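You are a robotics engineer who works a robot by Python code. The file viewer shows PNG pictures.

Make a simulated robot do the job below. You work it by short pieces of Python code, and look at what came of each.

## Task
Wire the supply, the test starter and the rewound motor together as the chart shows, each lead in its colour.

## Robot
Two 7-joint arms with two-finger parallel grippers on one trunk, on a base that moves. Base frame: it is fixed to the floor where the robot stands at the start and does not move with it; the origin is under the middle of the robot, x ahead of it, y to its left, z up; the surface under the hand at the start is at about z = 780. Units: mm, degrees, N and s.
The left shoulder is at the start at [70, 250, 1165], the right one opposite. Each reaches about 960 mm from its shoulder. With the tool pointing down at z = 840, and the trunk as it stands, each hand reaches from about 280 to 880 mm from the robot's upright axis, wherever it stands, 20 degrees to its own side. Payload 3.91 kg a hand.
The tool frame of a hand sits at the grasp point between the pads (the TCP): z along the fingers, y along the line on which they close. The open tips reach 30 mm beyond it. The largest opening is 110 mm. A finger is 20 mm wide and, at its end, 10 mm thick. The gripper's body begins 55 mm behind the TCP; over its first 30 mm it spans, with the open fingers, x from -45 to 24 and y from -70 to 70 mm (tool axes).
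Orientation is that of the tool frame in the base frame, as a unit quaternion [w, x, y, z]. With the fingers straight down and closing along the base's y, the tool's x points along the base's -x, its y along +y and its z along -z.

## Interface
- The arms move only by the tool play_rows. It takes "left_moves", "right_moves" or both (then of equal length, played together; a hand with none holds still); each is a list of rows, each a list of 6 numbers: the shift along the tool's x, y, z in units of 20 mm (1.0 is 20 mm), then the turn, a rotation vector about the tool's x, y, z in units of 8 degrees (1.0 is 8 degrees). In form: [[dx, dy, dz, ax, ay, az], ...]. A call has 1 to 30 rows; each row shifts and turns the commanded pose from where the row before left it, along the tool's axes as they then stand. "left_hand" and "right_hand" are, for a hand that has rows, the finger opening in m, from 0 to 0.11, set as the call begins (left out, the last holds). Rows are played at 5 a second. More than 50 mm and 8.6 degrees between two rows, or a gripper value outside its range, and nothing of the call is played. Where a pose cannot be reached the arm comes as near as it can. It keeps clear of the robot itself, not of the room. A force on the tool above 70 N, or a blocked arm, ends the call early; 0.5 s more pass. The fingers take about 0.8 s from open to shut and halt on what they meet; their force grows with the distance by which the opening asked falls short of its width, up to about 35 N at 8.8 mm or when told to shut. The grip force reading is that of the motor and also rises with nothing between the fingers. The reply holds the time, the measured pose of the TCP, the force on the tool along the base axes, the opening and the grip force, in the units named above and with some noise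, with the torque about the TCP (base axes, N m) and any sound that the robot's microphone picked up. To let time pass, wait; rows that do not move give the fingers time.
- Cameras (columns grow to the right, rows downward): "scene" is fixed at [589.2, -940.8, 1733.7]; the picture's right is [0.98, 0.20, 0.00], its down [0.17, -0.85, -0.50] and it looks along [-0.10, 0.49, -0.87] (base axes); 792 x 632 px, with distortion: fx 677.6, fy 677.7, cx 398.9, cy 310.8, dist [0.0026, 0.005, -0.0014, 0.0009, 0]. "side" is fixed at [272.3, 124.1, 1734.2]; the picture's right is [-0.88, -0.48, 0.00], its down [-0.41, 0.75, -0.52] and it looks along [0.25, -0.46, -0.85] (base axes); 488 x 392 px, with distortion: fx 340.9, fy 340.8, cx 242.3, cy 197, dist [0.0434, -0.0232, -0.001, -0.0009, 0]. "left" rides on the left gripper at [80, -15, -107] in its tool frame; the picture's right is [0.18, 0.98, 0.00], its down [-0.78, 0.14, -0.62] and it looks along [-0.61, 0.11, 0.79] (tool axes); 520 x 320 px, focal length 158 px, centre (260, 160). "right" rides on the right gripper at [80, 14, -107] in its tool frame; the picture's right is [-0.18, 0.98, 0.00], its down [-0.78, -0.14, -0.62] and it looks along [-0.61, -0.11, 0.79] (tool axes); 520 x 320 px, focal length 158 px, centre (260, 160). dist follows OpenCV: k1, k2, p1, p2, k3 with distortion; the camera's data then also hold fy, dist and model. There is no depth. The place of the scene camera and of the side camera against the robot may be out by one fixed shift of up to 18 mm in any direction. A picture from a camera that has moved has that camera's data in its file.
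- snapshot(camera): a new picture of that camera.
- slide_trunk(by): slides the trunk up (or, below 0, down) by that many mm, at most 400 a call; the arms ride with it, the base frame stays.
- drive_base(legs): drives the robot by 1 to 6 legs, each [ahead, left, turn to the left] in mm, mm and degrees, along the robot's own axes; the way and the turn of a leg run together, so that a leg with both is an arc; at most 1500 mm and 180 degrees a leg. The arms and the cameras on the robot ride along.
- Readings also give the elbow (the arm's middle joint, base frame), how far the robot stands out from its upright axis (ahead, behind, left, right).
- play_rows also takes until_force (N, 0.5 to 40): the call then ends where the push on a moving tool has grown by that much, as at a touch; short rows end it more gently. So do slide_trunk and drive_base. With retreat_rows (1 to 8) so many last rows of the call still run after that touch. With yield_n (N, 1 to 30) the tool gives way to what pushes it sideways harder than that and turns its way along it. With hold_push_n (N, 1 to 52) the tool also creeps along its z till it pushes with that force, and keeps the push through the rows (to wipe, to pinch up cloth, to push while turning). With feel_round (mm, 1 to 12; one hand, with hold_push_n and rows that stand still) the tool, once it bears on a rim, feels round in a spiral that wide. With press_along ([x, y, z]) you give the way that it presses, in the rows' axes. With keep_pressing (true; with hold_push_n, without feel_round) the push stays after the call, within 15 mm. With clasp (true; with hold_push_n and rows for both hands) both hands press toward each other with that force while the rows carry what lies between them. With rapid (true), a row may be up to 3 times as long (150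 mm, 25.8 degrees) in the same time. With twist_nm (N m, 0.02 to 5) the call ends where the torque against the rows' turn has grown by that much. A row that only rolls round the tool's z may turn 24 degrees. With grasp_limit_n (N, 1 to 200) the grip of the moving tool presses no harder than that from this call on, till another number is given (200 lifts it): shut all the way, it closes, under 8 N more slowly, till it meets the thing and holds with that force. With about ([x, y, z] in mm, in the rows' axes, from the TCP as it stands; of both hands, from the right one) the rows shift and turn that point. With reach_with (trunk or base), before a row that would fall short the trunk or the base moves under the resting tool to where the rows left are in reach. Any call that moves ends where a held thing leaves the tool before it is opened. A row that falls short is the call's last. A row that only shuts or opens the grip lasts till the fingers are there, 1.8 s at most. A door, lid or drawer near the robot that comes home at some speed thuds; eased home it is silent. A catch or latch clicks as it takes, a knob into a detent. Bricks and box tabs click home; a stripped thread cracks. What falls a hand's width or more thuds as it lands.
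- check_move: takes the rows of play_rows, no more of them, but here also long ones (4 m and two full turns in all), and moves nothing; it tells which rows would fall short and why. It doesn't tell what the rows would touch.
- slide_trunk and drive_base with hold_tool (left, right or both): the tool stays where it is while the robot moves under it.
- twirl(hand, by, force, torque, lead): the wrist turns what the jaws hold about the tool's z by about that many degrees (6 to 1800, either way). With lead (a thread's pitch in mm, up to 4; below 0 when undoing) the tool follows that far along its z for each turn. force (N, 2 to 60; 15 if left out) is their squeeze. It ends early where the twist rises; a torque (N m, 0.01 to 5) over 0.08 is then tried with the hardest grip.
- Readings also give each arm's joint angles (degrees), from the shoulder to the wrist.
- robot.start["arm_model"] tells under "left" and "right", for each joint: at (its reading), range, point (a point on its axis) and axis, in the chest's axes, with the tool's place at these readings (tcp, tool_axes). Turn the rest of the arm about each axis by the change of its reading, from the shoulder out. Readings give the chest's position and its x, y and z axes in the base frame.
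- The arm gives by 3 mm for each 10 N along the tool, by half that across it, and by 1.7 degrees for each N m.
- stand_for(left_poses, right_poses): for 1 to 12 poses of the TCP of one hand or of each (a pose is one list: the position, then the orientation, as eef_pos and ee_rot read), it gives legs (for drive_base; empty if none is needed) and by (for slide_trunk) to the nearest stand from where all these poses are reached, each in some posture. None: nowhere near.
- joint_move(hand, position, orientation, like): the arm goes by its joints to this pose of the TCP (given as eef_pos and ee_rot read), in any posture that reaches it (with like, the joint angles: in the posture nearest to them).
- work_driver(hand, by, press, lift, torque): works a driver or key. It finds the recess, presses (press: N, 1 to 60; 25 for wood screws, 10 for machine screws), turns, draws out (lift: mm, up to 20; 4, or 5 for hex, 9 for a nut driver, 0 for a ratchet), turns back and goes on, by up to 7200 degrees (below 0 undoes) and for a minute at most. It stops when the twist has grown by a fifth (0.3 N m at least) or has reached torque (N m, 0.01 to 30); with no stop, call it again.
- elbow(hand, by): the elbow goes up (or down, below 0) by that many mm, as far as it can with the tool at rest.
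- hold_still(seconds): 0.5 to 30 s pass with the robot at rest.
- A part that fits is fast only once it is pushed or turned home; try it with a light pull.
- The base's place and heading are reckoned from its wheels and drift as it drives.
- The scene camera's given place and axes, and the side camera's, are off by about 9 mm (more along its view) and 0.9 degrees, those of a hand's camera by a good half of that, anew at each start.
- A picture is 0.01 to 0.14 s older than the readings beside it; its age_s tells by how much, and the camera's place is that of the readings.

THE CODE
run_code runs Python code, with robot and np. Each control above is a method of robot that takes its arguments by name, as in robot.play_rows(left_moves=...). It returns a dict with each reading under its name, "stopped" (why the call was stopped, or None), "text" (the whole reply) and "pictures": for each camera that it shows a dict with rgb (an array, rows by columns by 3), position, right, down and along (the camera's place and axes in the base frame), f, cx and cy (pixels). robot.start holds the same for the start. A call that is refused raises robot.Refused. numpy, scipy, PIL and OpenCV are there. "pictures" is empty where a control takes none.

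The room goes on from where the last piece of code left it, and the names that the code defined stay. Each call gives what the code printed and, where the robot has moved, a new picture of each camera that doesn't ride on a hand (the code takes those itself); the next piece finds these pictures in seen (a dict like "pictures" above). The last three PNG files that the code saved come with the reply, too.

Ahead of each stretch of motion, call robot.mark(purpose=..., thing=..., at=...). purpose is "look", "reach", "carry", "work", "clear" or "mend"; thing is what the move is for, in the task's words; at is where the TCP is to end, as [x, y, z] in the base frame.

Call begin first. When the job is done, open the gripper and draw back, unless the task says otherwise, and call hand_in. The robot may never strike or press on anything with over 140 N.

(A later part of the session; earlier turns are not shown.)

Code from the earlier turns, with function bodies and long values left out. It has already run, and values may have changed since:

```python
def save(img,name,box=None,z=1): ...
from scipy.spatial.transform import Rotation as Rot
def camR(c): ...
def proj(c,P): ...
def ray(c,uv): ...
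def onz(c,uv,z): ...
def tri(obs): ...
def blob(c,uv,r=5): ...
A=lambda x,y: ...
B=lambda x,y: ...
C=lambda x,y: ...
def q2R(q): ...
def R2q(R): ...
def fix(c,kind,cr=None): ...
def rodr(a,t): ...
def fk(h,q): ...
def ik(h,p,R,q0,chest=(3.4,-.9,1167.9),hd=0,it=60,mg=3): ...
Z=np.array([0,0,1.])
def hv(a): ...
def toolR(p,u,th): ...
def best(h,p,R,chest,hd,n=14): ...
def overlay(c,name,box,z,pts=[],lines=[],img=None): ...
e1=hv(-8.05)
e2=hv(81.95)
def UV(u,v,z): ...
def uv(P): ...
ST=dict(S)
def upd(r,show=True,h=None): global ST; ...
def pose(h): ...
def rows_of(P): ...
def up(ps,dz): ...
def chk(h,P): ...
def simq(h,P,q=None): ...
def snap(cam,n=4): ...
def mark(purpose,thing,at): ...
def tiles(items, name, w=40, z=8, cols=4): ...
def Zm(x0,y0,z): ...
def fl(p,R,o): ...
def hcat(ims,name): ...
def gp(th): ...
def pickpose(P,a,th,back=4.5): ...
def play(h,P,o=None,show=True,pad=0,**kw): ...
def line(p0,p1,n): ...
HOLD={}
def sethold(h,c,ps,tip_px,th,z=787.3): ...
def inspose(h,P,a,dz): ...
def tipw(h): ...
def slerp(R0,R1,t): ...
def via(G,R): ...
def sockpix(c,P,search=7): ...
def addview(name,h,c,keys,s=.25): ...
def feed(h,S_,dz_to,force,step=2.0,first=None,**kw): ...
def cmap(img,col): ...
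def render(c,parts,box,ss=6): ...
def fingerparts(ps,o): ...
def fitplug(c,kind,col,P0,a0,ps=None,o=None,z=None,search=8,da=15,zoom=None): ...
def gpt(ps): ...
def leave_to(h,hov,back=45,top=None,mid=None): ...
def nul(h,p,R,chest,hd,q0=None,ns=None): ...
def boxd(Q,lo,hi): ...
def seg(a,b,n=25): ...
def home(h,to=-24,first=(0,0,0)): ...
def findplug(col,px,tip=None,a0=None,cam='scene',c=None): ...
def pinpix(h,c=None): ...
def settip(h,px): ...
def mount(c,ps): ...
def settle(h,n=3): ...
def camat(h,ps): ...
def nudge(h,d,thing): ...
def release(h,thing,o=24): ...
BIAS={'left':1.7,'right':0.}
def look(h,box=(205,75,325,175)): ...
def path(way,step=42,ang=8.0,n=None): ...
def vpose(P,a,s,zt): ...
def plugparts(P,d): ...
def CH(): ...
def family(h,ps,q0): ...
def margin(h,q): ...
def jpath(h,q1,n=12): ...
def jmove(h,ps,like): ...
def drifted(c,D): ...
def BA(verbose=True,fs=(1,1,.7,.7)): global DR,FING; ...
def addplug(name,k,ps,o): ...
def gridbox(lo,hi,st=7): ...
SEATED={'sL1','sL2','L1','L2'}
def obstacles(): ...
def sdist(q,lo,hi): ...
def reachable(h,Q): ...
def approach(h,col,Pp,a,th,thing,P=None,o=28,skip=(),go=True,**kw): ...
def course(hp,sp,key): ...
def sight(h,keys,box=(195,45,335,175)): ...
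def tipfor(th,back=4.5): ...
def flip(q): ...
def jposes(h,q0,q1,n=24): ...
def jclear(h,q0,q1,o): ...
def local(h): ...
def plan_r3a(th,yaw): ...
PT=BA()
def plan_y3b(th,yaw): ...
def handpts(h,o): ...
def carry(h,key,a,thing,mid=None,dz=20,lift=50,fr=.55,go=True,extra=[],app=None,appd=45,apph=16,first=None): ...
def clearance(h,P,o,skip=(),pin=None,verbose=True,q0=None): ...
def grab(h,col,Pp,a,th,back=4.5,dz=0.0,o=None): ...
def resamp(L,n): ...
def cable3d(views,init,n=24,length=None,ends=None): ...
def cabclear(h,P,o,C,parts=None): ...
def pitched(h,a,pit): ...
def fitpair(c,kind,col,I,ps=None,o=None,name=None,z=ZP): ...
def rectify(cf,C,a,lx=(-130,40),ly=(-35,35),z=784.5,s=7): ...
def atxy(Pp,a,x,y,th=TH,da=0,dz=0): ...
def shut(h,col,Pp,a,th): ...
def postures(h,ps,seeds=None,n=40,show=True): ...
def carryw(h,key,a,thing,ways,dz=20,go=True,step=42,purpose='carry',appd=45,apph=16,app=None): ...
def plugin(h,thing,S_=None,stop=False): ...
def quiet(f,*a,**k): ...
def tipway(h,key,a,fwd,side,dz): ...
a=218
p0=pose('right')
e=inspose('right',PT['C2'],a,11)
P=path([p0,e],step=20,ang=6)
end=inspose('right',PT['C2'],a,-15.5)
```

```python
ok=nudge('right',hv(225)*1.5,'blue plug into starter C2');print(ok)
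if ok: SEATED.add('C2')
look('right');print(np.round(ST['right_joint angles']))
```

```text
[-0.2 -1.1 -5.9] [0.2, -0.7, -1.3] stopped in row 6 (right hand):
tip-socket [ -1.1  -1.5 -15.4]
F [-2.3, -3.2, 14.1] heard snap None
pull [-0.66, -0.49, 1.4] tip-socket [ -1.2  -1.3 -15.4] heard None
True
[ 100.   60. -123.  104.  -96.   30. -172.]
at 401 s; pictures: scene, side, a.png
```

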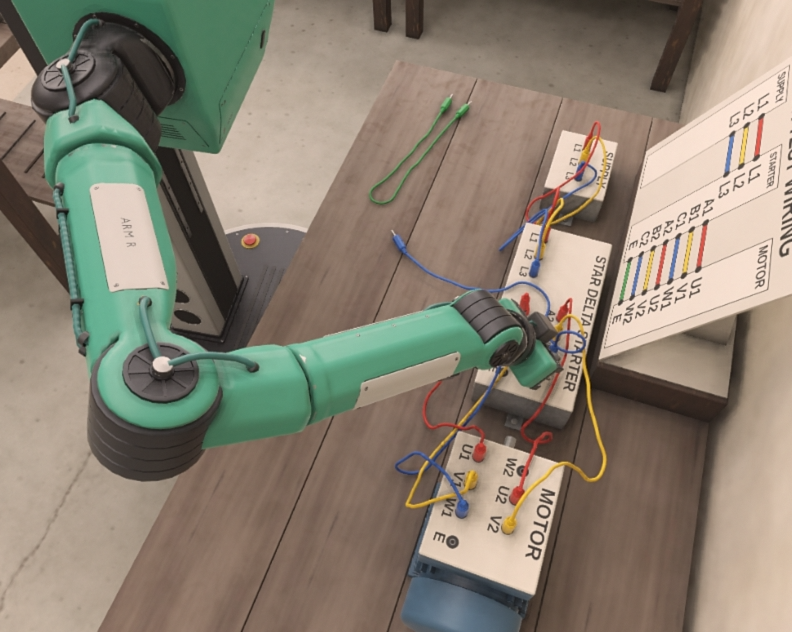

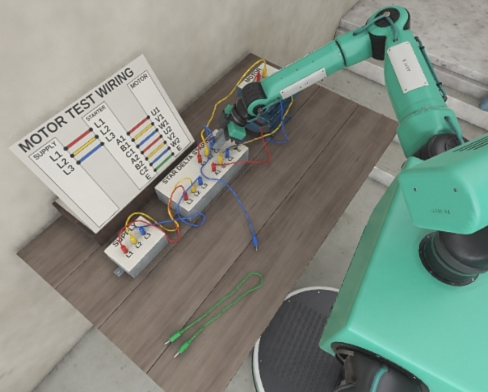

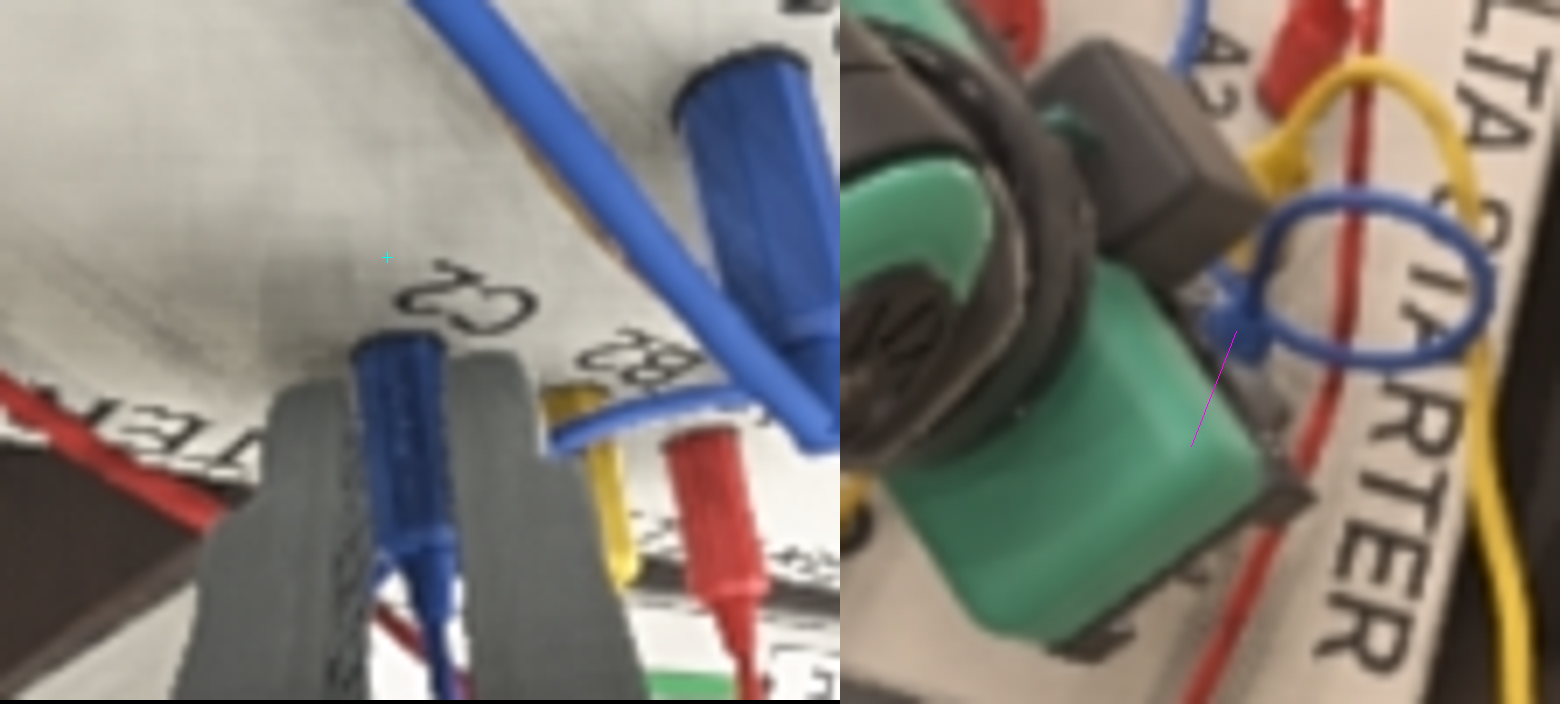

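```python
Pp,ap,im=findplug('b',(400,242),tip=(391,230));ap%=360
P2,a2,im2=findplug('b',(254,241),tip=(257,251),cam='side');hcat([im,im2],'c.png')
Pp=(Pp+P2)/2;ap=(ap+a2%360)/2;TB=54;ay=ap-2
g=pickpose(Pp,ay,TB);hov=up(g,28)
p0=pose('right');G0=gpt(p0);R1=Rot.from_rotvec(Z*np.radians(-6)).as_matrix()@p0[1]
P=path([p0,via(G0-p0[1][:,2]*66+[0,0,3],R1),via((580,-455,975),slerp(p0[1],hov[1],.25)),via((475,-335,900),slerp(p0[1],hov[1],.78)),hov]);print(len(P),[s[0].round().astype(int).tolist() for s in simq('right',P)[::3]])
if clearance('right',P+[g],18,('C2',)) and reachable('right',P+[g]) and np.linalg.norm(P2-Pp)<5:
    release('right','blue plug in starter C2',18);P[0]=pose('right')
    mark('reach','second plug of the second blue lead',g[0]);r=play('right',P)
    c=settle('right');Ph,ah,im=fitplug(c,'right','b',Pp,ap,pose('right'),18,search=3,da=4);im.save('a.png');save(c,'b.png',z=2);print(Ph-Pp,ah-ap)
```

```text
scene b plug [ 439.  -269.9  787.6] dir 128.2 fill 0.91
side b plug [ 439.8 -269.6  787.6] dir 129.0 fill 0.98
21 [[114, 52, -144, 104, -90, 18, -169], [125, 61, -144, 114, -96, 30, -158], [133, 60, -142, 119, -74, 48, -152], [130, 54, -141, 119, -59, 53, -139], [123, 49, -140, 117, -47, 52, -126], [113, 43, -138, 115, -34, 48, -117], [99, 40, -136, 110, -24, 44, -113]]
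clear tips/bench 1@21; fingers/neck C1 8@0; fingers/plug C1 10@0; body/bench 17@21; tips/starter 9@0 | elbow z min 1170 margin 3 min |j6| 18 end [93, 38, -135, 107, -23, 42, -115]
open 18.3 [0.5, 0.1, 0.9] None
right t 406.5 p [452.4, -287.6, 832.5] F [-0.1, -0.8, 0.0] open 18.3 grip 0.1 q [87, 45, -122, 110, -38, 47, -101]
right b plug [ 438.3 -266.4  787.6] dir 126.5 fill 0.98
[-1.1  3.3  0. ] -2.093916329725488
at 406 s; pictures: scene, side, c.png, a.png, b.png
```

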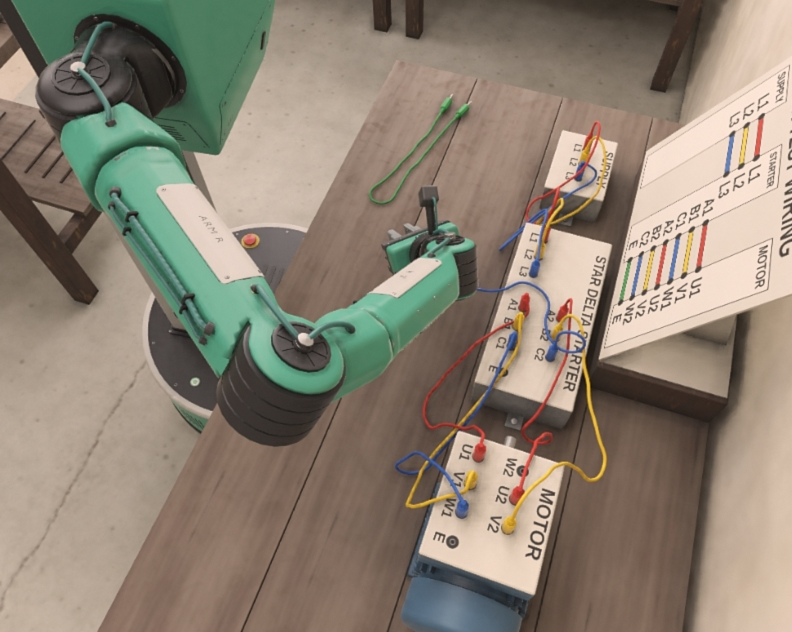

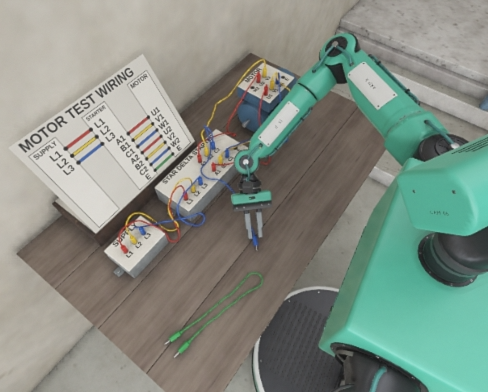

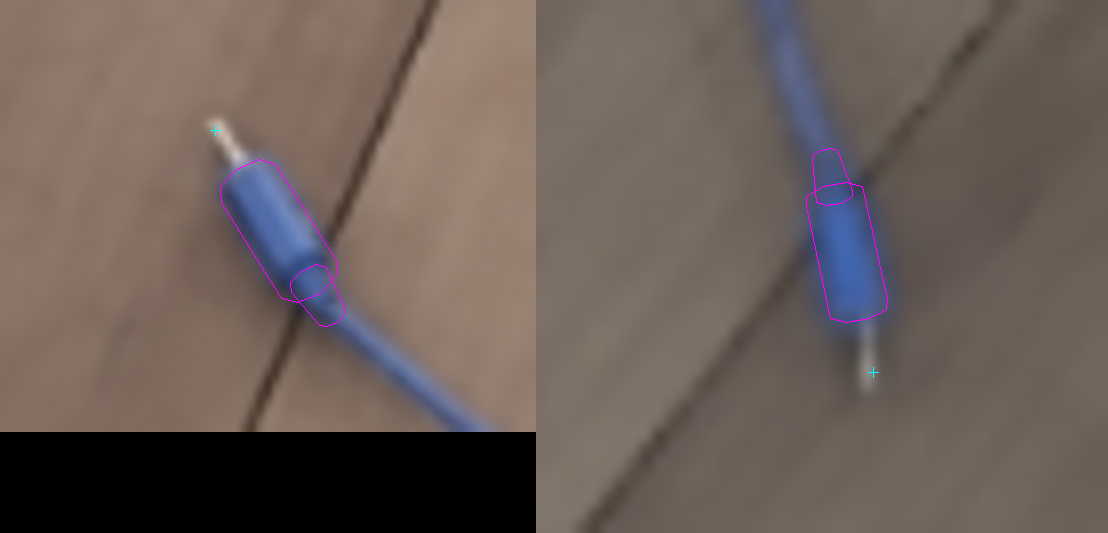

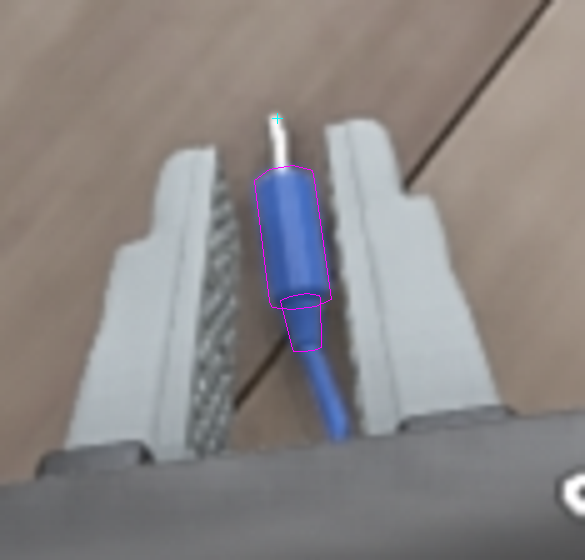

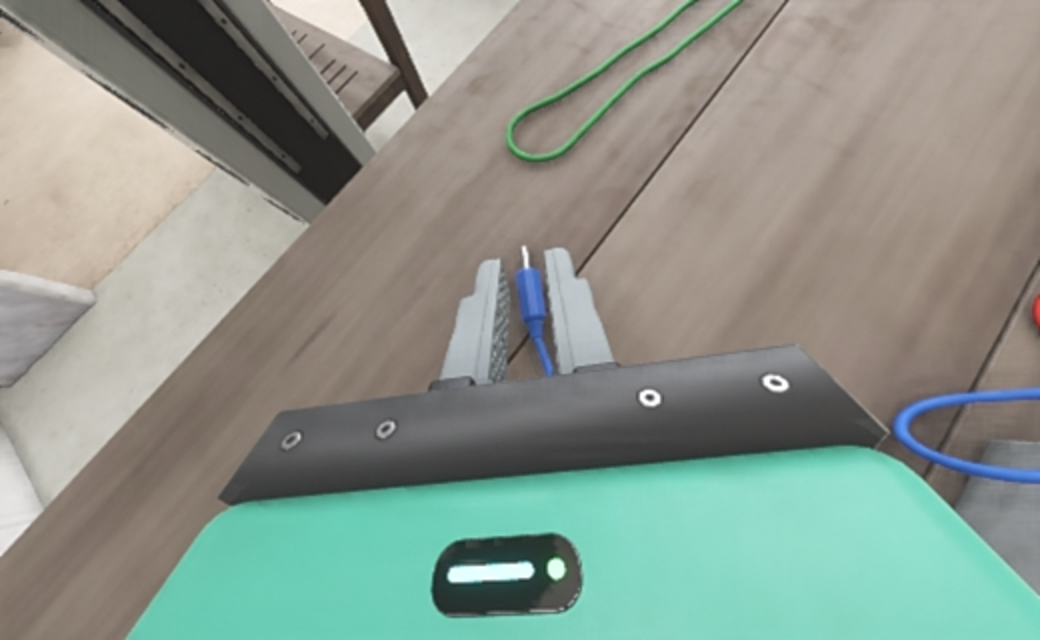

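```python
print(grab('right','b',Ph+hv(ah)*.2,ah,TB,back=4.5,dz=-0.2,o=26))
sc=snap('scene');sd=snap('side');sf,df=fix(sc,'scene'),fix(sd,'side')
hcat([overlay(sf,None,(450,270,630,560),4),overlay(df,None,(180,50,300,200),7.5)],'a.png')
H_=HOLD['right']
```

```text
F [-0.2, -0.5, 0.3]
open 11.3 F [-0.3, -0.05, -0.03] aim err [-0.3 -2.4  0.2] z [-0.5 -0.9  0.2]
right b plug [ 437.5 -269.   788.2] dir 125.9 fill 0.99
tip in tool [15.7 -0.1 54.8] dir off -0.600408838169642
True
at 409 s; pictures: scene, side, c.png, a.png
```

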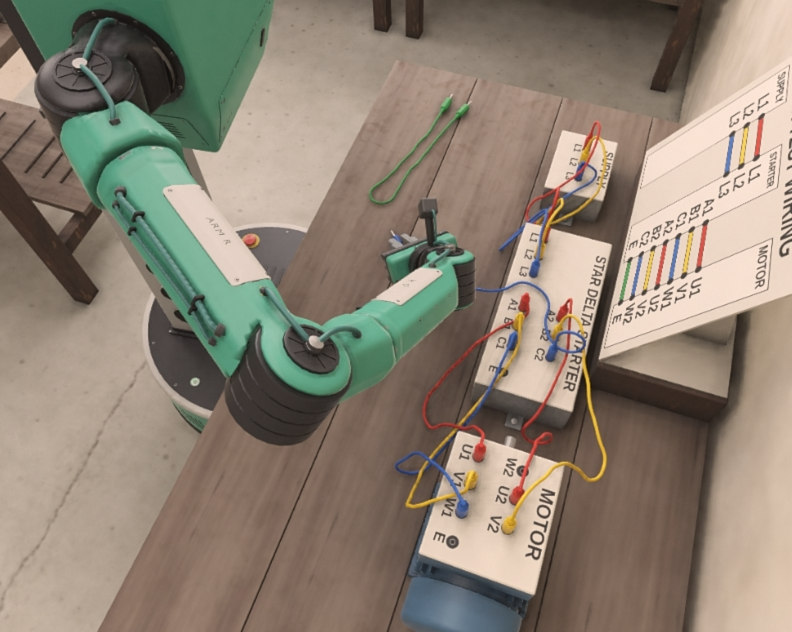

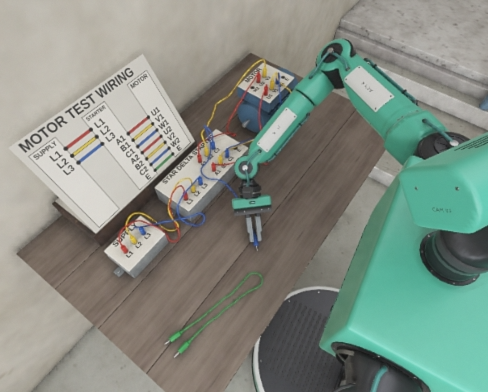

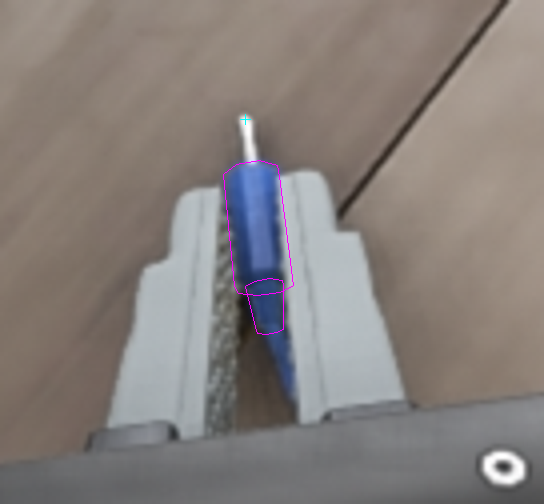

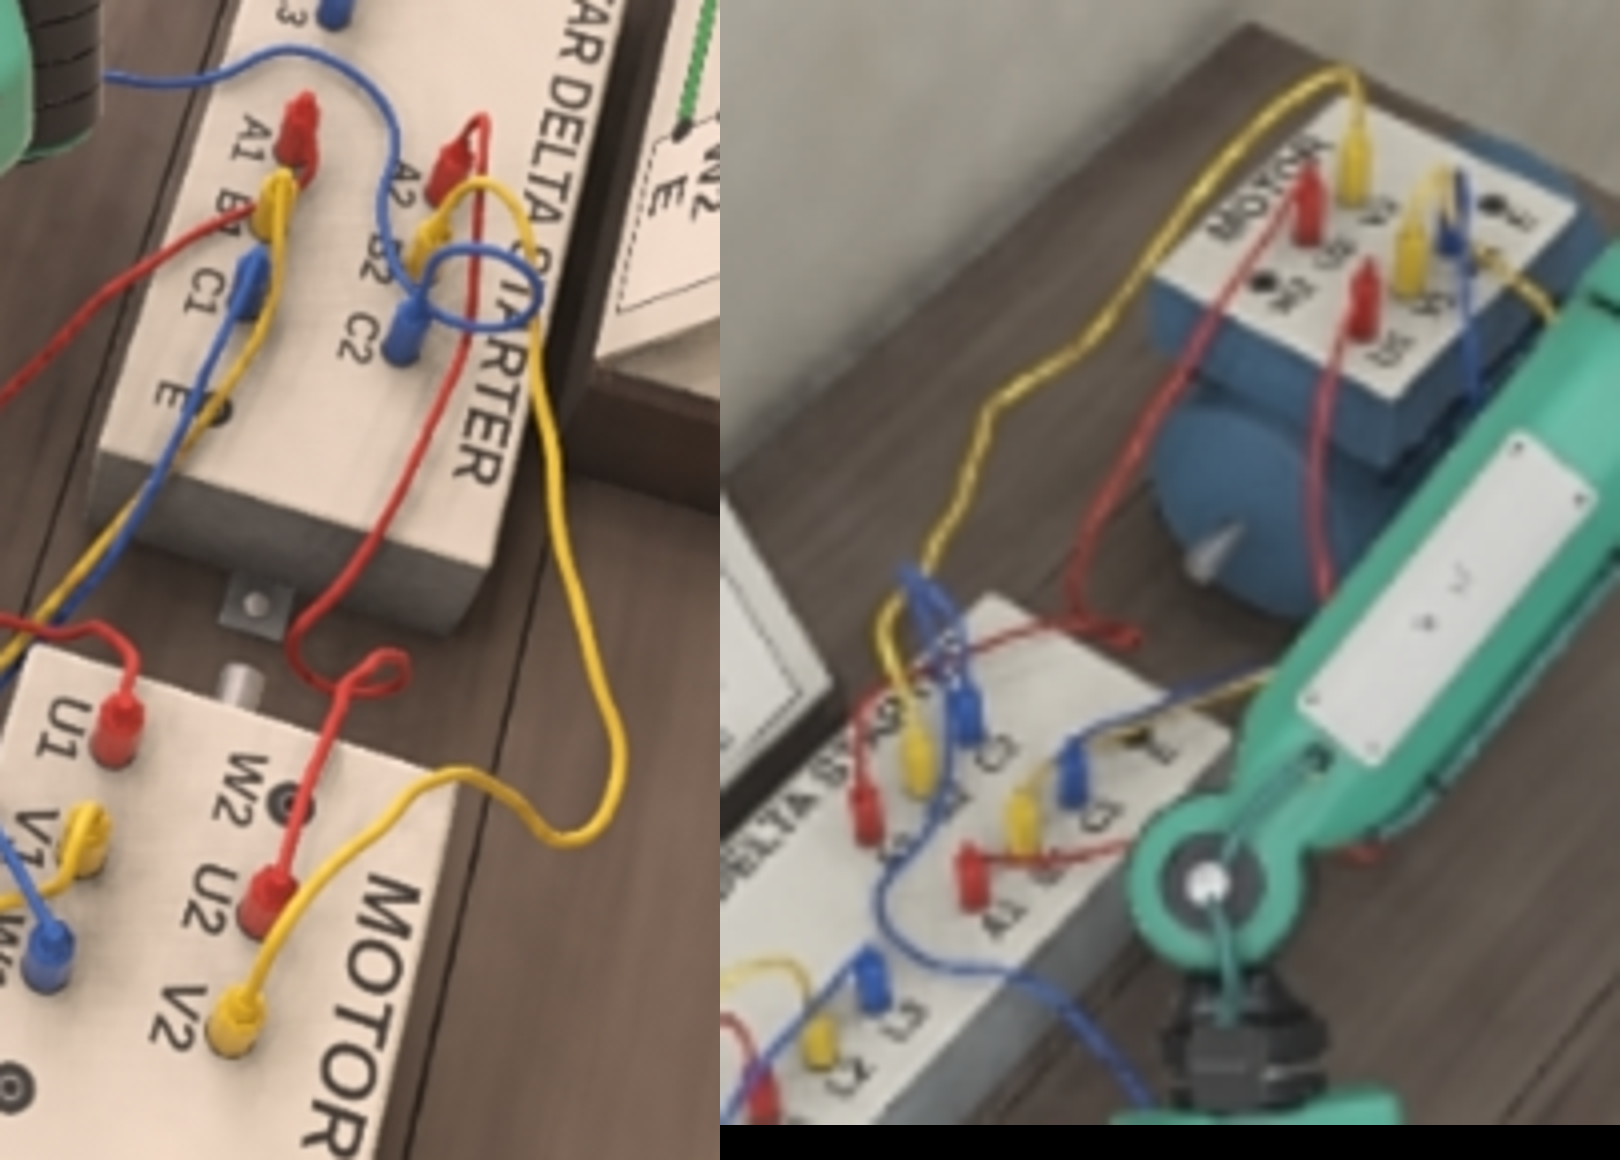

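```python
a=168;G0=gpt(pose('right'))
W=[(G0+[6,-6,48],.04),((530,-340,1000),.42),((625,-460,1125),.8),((640,-595,1085),1.)]
if carryw('right','W2',a,'second blue lead to motor W2',W,dz=13,appd=32,apph=18,app=140):
    sight('right',['W2','mE'])
```

```text
clear plug/bench 7@0; body/bench 17@0; fingers/bench 13@0; plug/motor 13@20; tips/neck U2 14@20 | elbow z min 1125 margin 6 min |j6| 47 end [134, 75, -141, 109, -111, 54, -128]
20 rows
right t 413.0 p [647.8, -679.5, 1021.7] F [0.2, -0.2, -1.2] open 11.3 grip 34.4 q [122, 78, -126, 110, -112, 59, -130]
W2 shift [-0.6 -0.6] contrast 111 r 6.7 sd 0.18
mE shift [-1.6 -1. ] contrast 144 r 6.8 sd 0.09
pin px [259.8 111.6] tip in tool [15.1 -0.3 54.1] cost 36.8
pin fit taken
tip-socket [-3.  -2.3 13.6] drift [-1.2  1.5 -1.3]
at 413 s; pictures: scene, side, a.png, b.png
```

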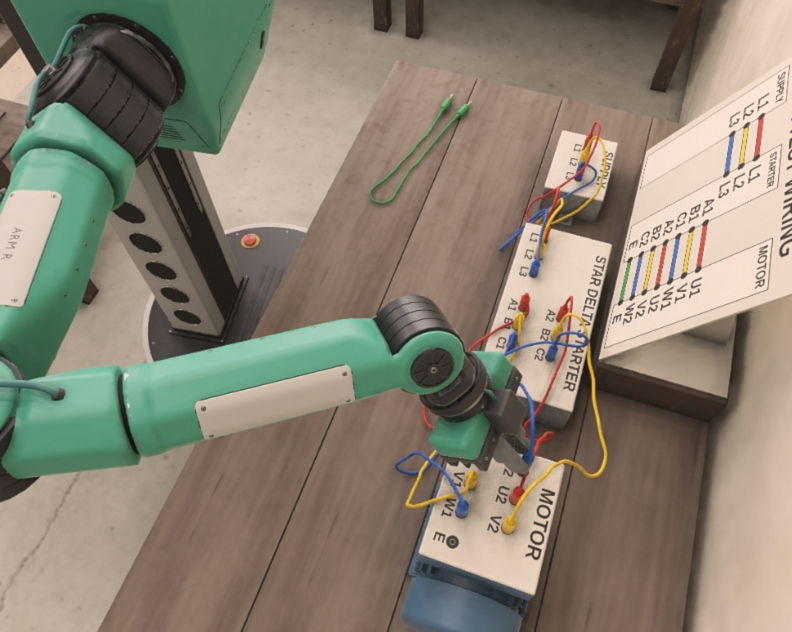

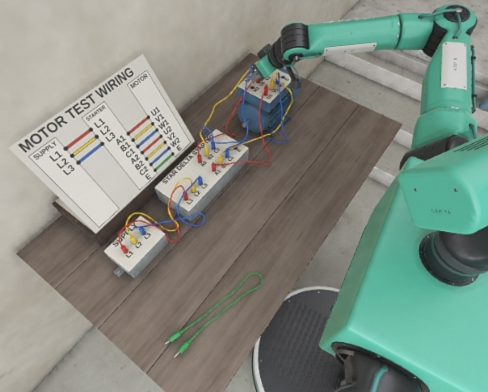

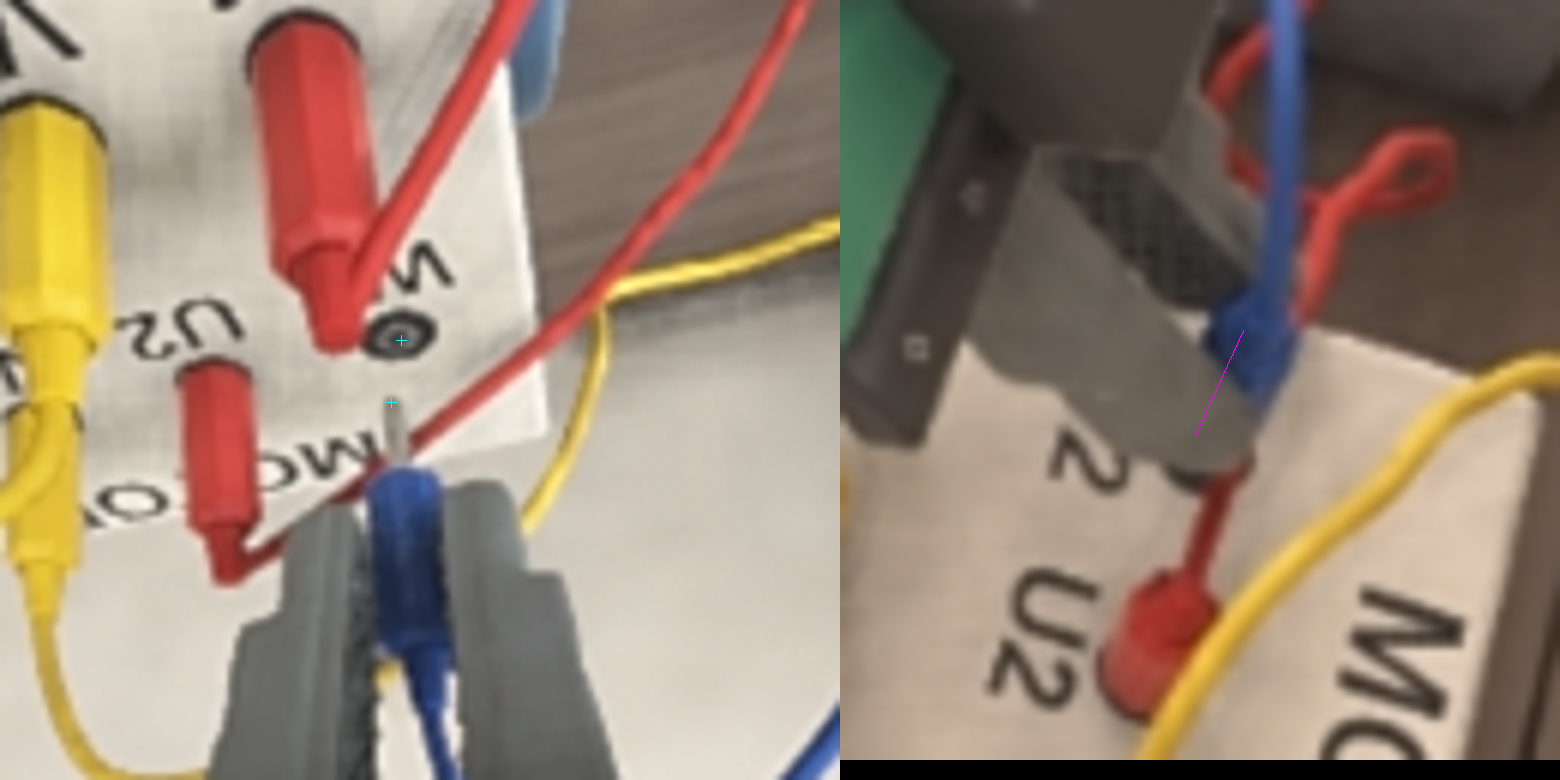

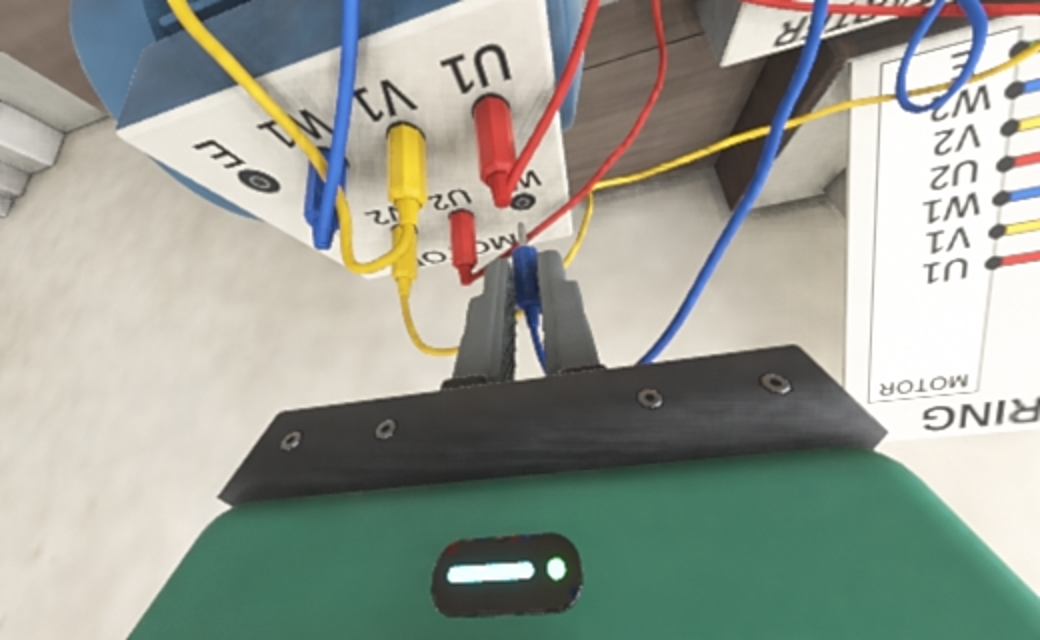

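```python
H_=HOLD['right'];sc=snap('scene');sf=fix(sc,'scene');rf=fix(H_['hov'],'right');T=tipw('right');S_=local('right')
u=proj(sf,PT['W2'])[0].astype(int);o_=np.array([u[0]-45,u[1]-55])
Ls=(np.array([(1192,580),(1205,535),(1222,485),(1245,455),(1300,320),(1315,270),(1340,210)])-[840,0])/8+o_-.5
Lh=np.array([(245,567),(280,543),(345,497),(420,440),(480,395),(545,340),(600,290),(660,220),(715,160)])/6+[195,45]-.5
Rc=cable3d([(sf,Ls),(rf,Lh)],[PT['U2']+Z*41,PT['W2']+[5,0,24],PT['W2']+[10,30,8],PT['W2']+[25,75,-25]],n=14)
print(np.c_[(Rc-S_)@e1,(Rc-S_)@e2,Rc[:,2]-S_[2]].round(1));print((T-S_)@e1,(T-S_)@e2,T[2]-S_[2])
```

```text
socket offset [-1.1 -0.2 -0.1] res 0.23
cost 1.5 length 138
[[  0.9 -34.   40.7]
 [  1.8 -26.9  33.7]
 [  2.3 -17.2  29.1]
 [  4.2  -8.4  23.2]
 [  6.2   0.4  17.1]
 [  7.3   9.6  11.4]
 [  8.5  18.5   5.2]
 [  9.5  27.3  -1.1]
 [ 10.2  36.   -7.7]
 [ 11.4  43.6 -15.4]
 [ 12.4  51.3 -22.9]
 [ 11.4  59.6 -29.1]
 [ 12.7  69.2 -29. ]
 [ 15.3  78.2 -24.9]]
-1.584539340117399 -2.319900227914777 13.696533034171352
at 413 s; pictures: none, as the robot has not moved
```

```python
a=168;Sx=S_+hv(a)*BIAS['right'];H_['S']=Sx;p0=pose('right')
A_=inspose('right',Sx-e1*5.5-e2*2.5,a,1.4);B_=inspose('right',Sx,a,1.1)
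P=path([p0,inspose('right',Sx-e1*5.5-e2*2.5,a,7),A_],step=9)+line(A_,B_,3)[1:]
if clearance('right',P,12):
    mark('work','blue plug into motor W2',inspose('right',Sx,a,-15.5)[0]);r=play('right',P);look('right');print(tipw('right')-Sx)
```

```text
clear tips/plug U2 9@5; fingers/neck U2 13@8; tips/neck U2 11@3; fingers/neck V1 14@5; fingers/neck U1 15@5 | elbow z min 1207 margin 21 min |j6| 57 end [121, 78, -126, 110, -114, 57, -129]
right t 415.0 p [649.6, -675.5, 1007.4] F [-0.4, -0.3, 0.1] open 11.3 grip 35.1 q [114, 79, -119, 110, -115, 58, -129]
[0.9 1.9 1.7]
at 415 s; pictures: scene, side, a.png
```

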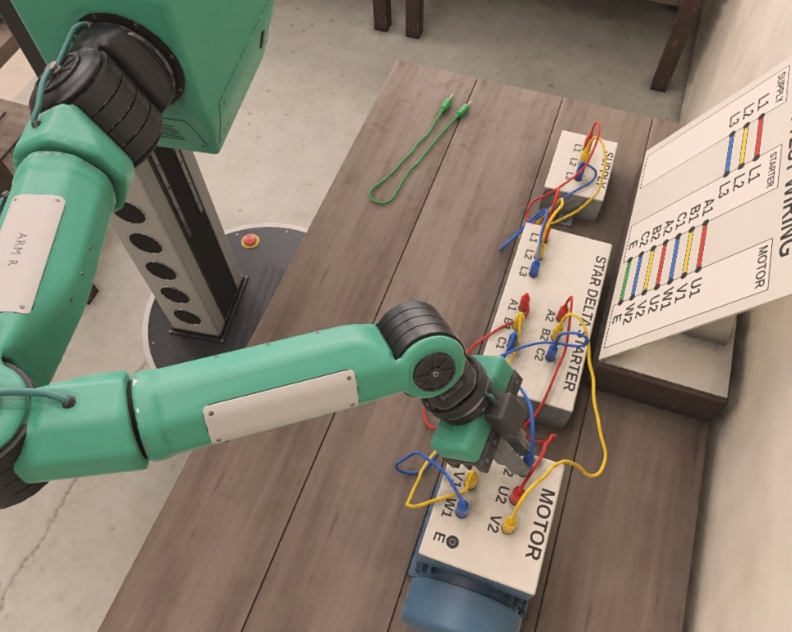

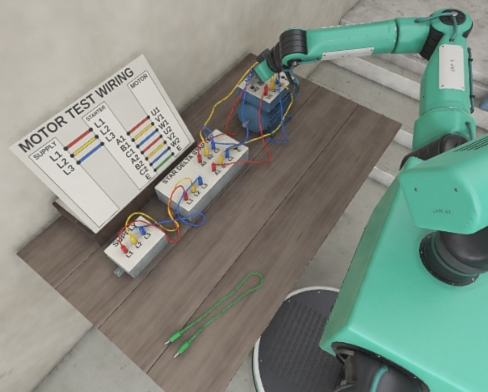

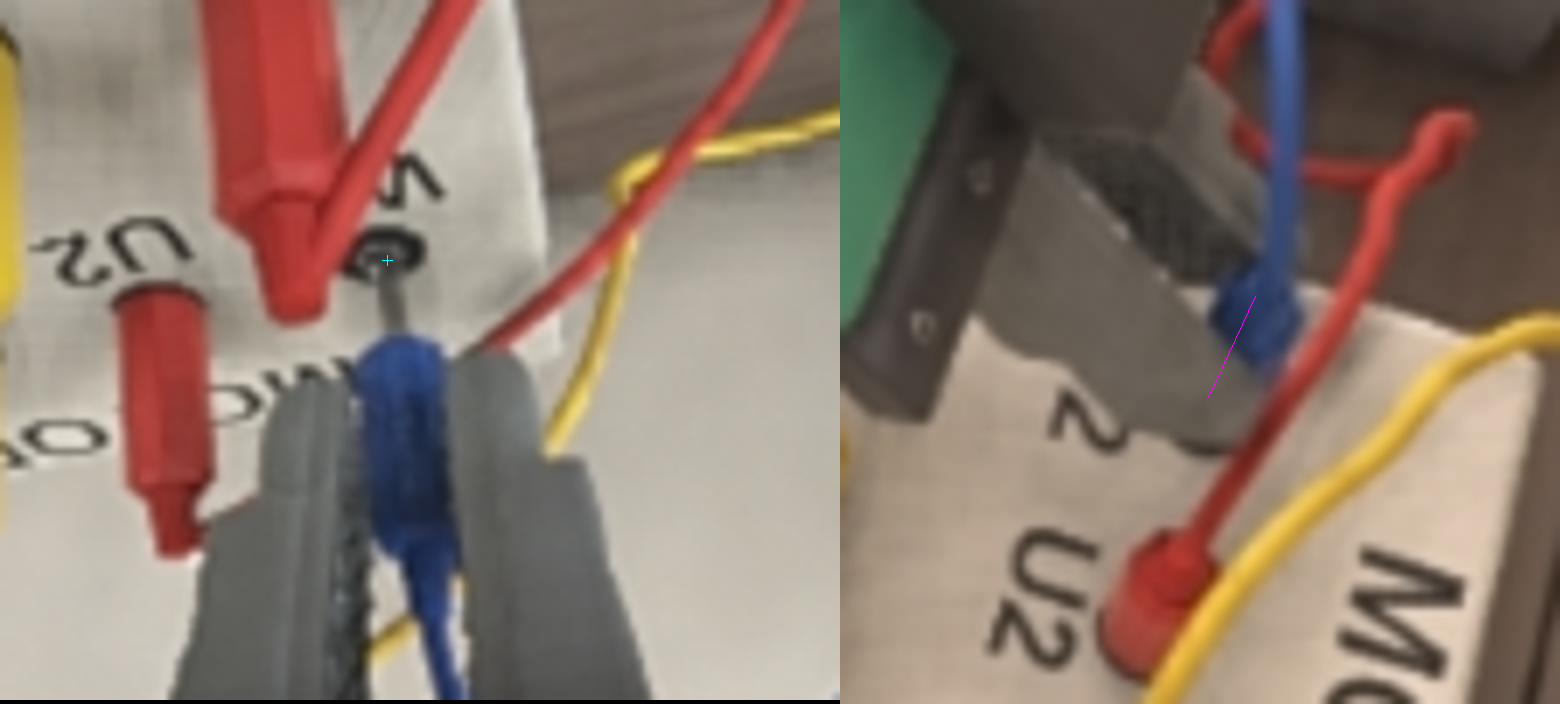

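```python
cf=fix(settle('right'),'right');T=tipw('right');u,q,rad,sd_=sockpix(cf,Sx+[0,0,0],3);print(u,q,sd_,onz(cf,u,Sx[2])-T)
r=feed('right',Sx,-8,8,step=2.4,show=False,first=-e2*.7-e1*.3);d=(tipw('right')-Sx)[2];F=np.array(r['right_ft_force']);print(F,r['stopped'])
if d<-3.5:
    ok=home('right',first=np.clip(F*[.3,.3,0],-1.2,1.2));print(ok)
    if ok: SEATED.add('W2')
look('right')
```

```text
[259.1 111.1] 77.4378649150336 0.384735871665564 [ 1.2 -1.  -1.7]
tip-socket [-1.  -0.3  0.1]
[-1.7  0.2 -0.2] stopped in row 4 (right hand): the force on the tool changed by as much as was asked; the commanded pose now lies on the row's line, as far along as the tool got
at 416 s; pictures: scene, side, a.png
```

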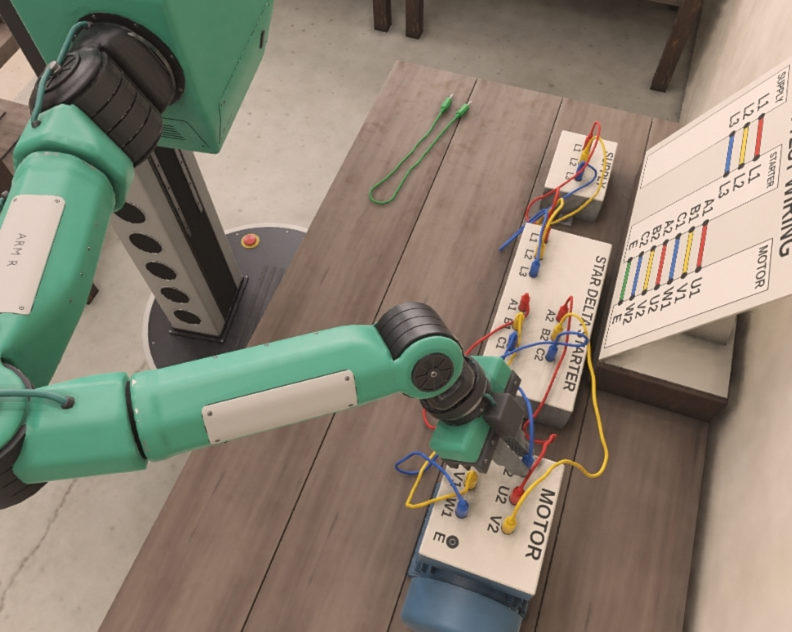

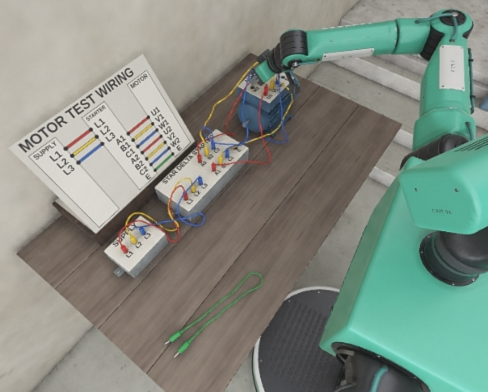

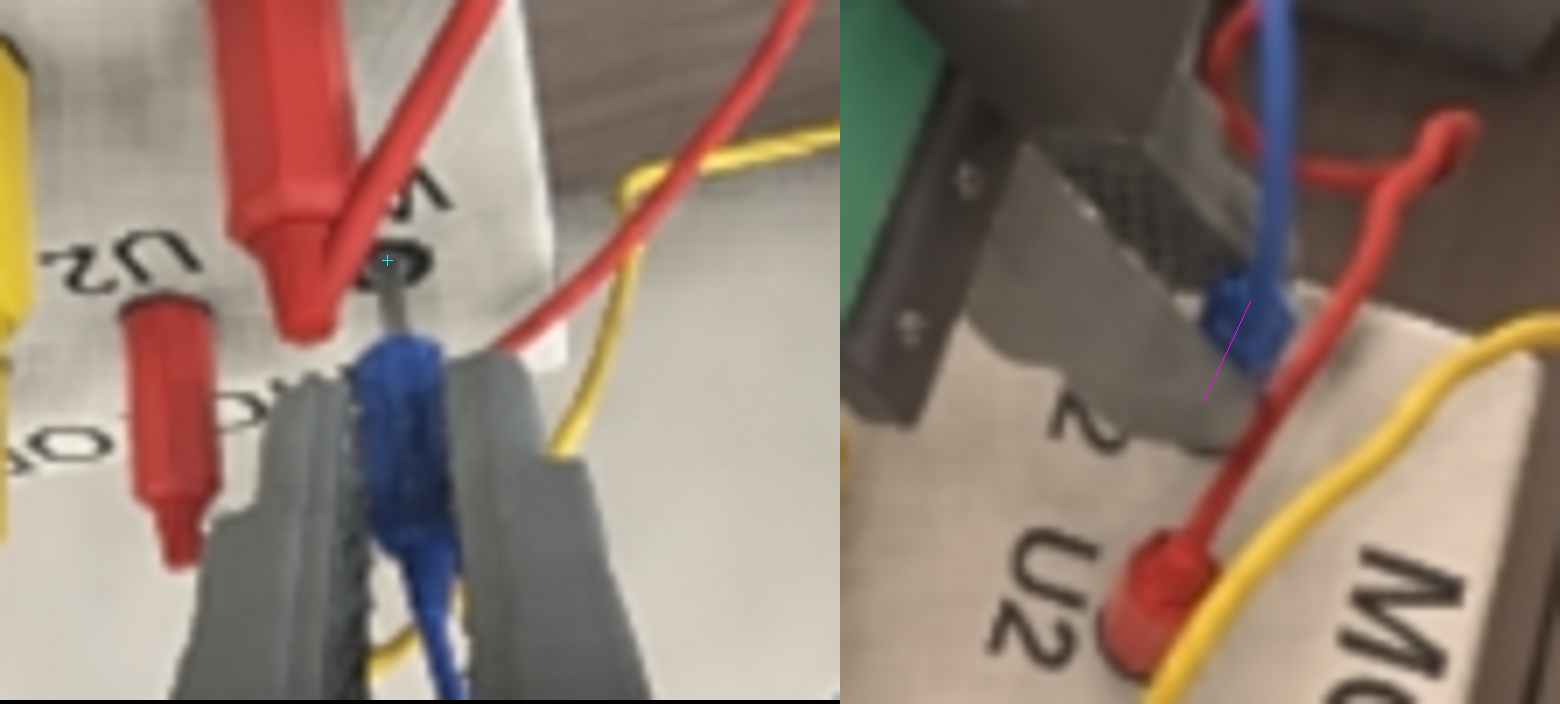

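```python
ok=nudge('right',hv(172)*1.4,'blue plug into motor W2');print(ok)
if ok: SEATED.add('W2')
look('right')
```

```text
[ 0.3 -2.2 -4. ] [0.6, 0.3, -1.5] stopped in row 6 (right hand):
tip-socket [  0.4  -2.2 -12.7]
F [-0.4, -3.7, 15.0] heard snap None
pull [-0.35, -2.08, 3.92] tip-socket [  0.4  -2.1 -12.6] heard None
True
at 421 s; pictures: scene, side, a.png
```

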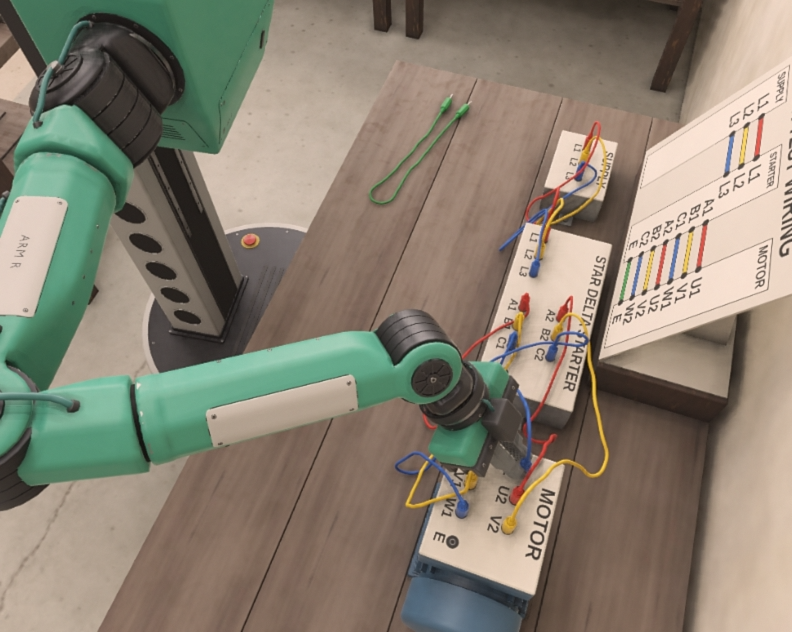

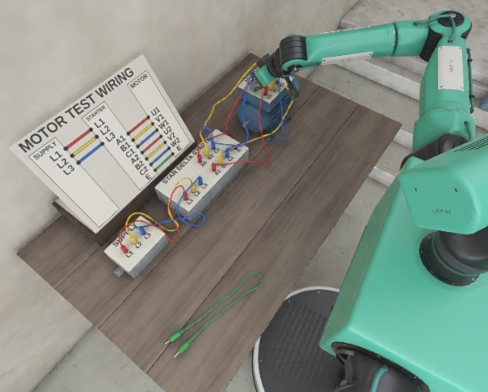

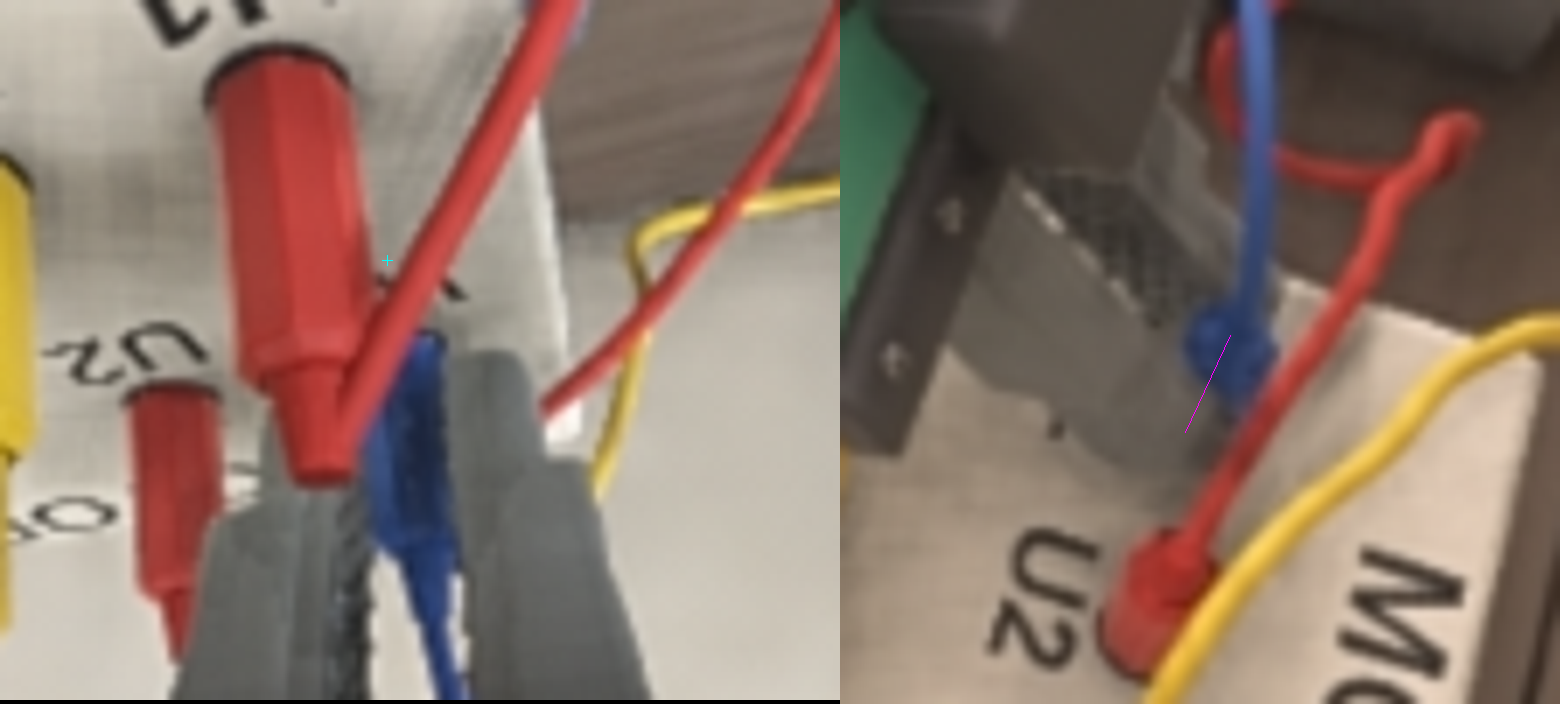

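```python
Pp,ap,im=findplug('g',(463,110),tip=(471,101));ap%=360
P2,a2,im2=findplug('g',(174,336),tip=(165,343),cam='side');hcat([im,im2],'c.png')
Pp=(Pp+2*P2)/3;ap=(ap+a2%360)/2;TB=49;ay=ap+4
g=pickpose(Pp,ay,TB);hov=up(g,28)
p0=pose('right');G0=gpt(p0)
P=path([p0,via(G0-p0[1][:,2]*70+[0,1,2],p0[1]),via((545,-560,1070),slerp(p0[1],hov[1],.15)),via((500,-290,1000),slerp(p0[1],hov[1],.55)),via((485,-15,885),slerp(p0[1],hov[1],.93)),hov]);print(len(P),[s[0].round().astype(int).tolist() for s in simq('right',P)[::3]],[s[2][3].round().astype(int).tolist() for s in simq('right',P)[::3]])
ok=clearance('right',P+[g],18,('W2',)) and reachable('right',P+[g]) and np.linalg.norm(P2-Pp)<5;print(ok)
sc=snap('scene');sd=snap('side');sf,df=fix(sc,'scene'),fix(sd,'side')
hcat([overlay(sf,None,(400,270,630,560),4),overlay(df,None,(180,50,300,200),7.5)],'a.png')
```

```text
scene g plug [495.1  62.7 787.6] dir 64.7 fill 0.82
side g plug [495.3  64.5 787.6] dir 63.9 fill 0.96
25 [[112, 78, -118, 110, -117, 57, -127], [119, 85, -114, 119, -112, 69, -129], [124, 80, -110, 131, -100, 81, -103], [120, 66, -108, 135, -91, 76, -67], [113, 51, -107, 135, -92, 63, -33], [102, 35, -105, 131, -105, 52, 1], [87, 21, -102, 123, -128, 49, 33], [72, 10, -100, 110, -145, 48, 46], [67, 6, -100, 104, -150, 46, 48]] [[210, -816, 1195], [169, -824, 1188], [191, -819, 1210], [274, -786, 1253], [366, -727, 1265], [448, -645, 1235], [497, -557, 1146], [496, -477, 1040], [485, -453, 1007]]
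clear tips/bench 1@25; fingers/neck U2 7@0; fingers/neck U1 9@0; fingers/plug U2 9@0; fingers/neck V1 10@0 | elbow z min 991 margin 9 min |j6| 44 end [64, 6, -101, 102, -153, 44, 48]
True
at 421 s; pictures: scene, side, c.png, a.png
```

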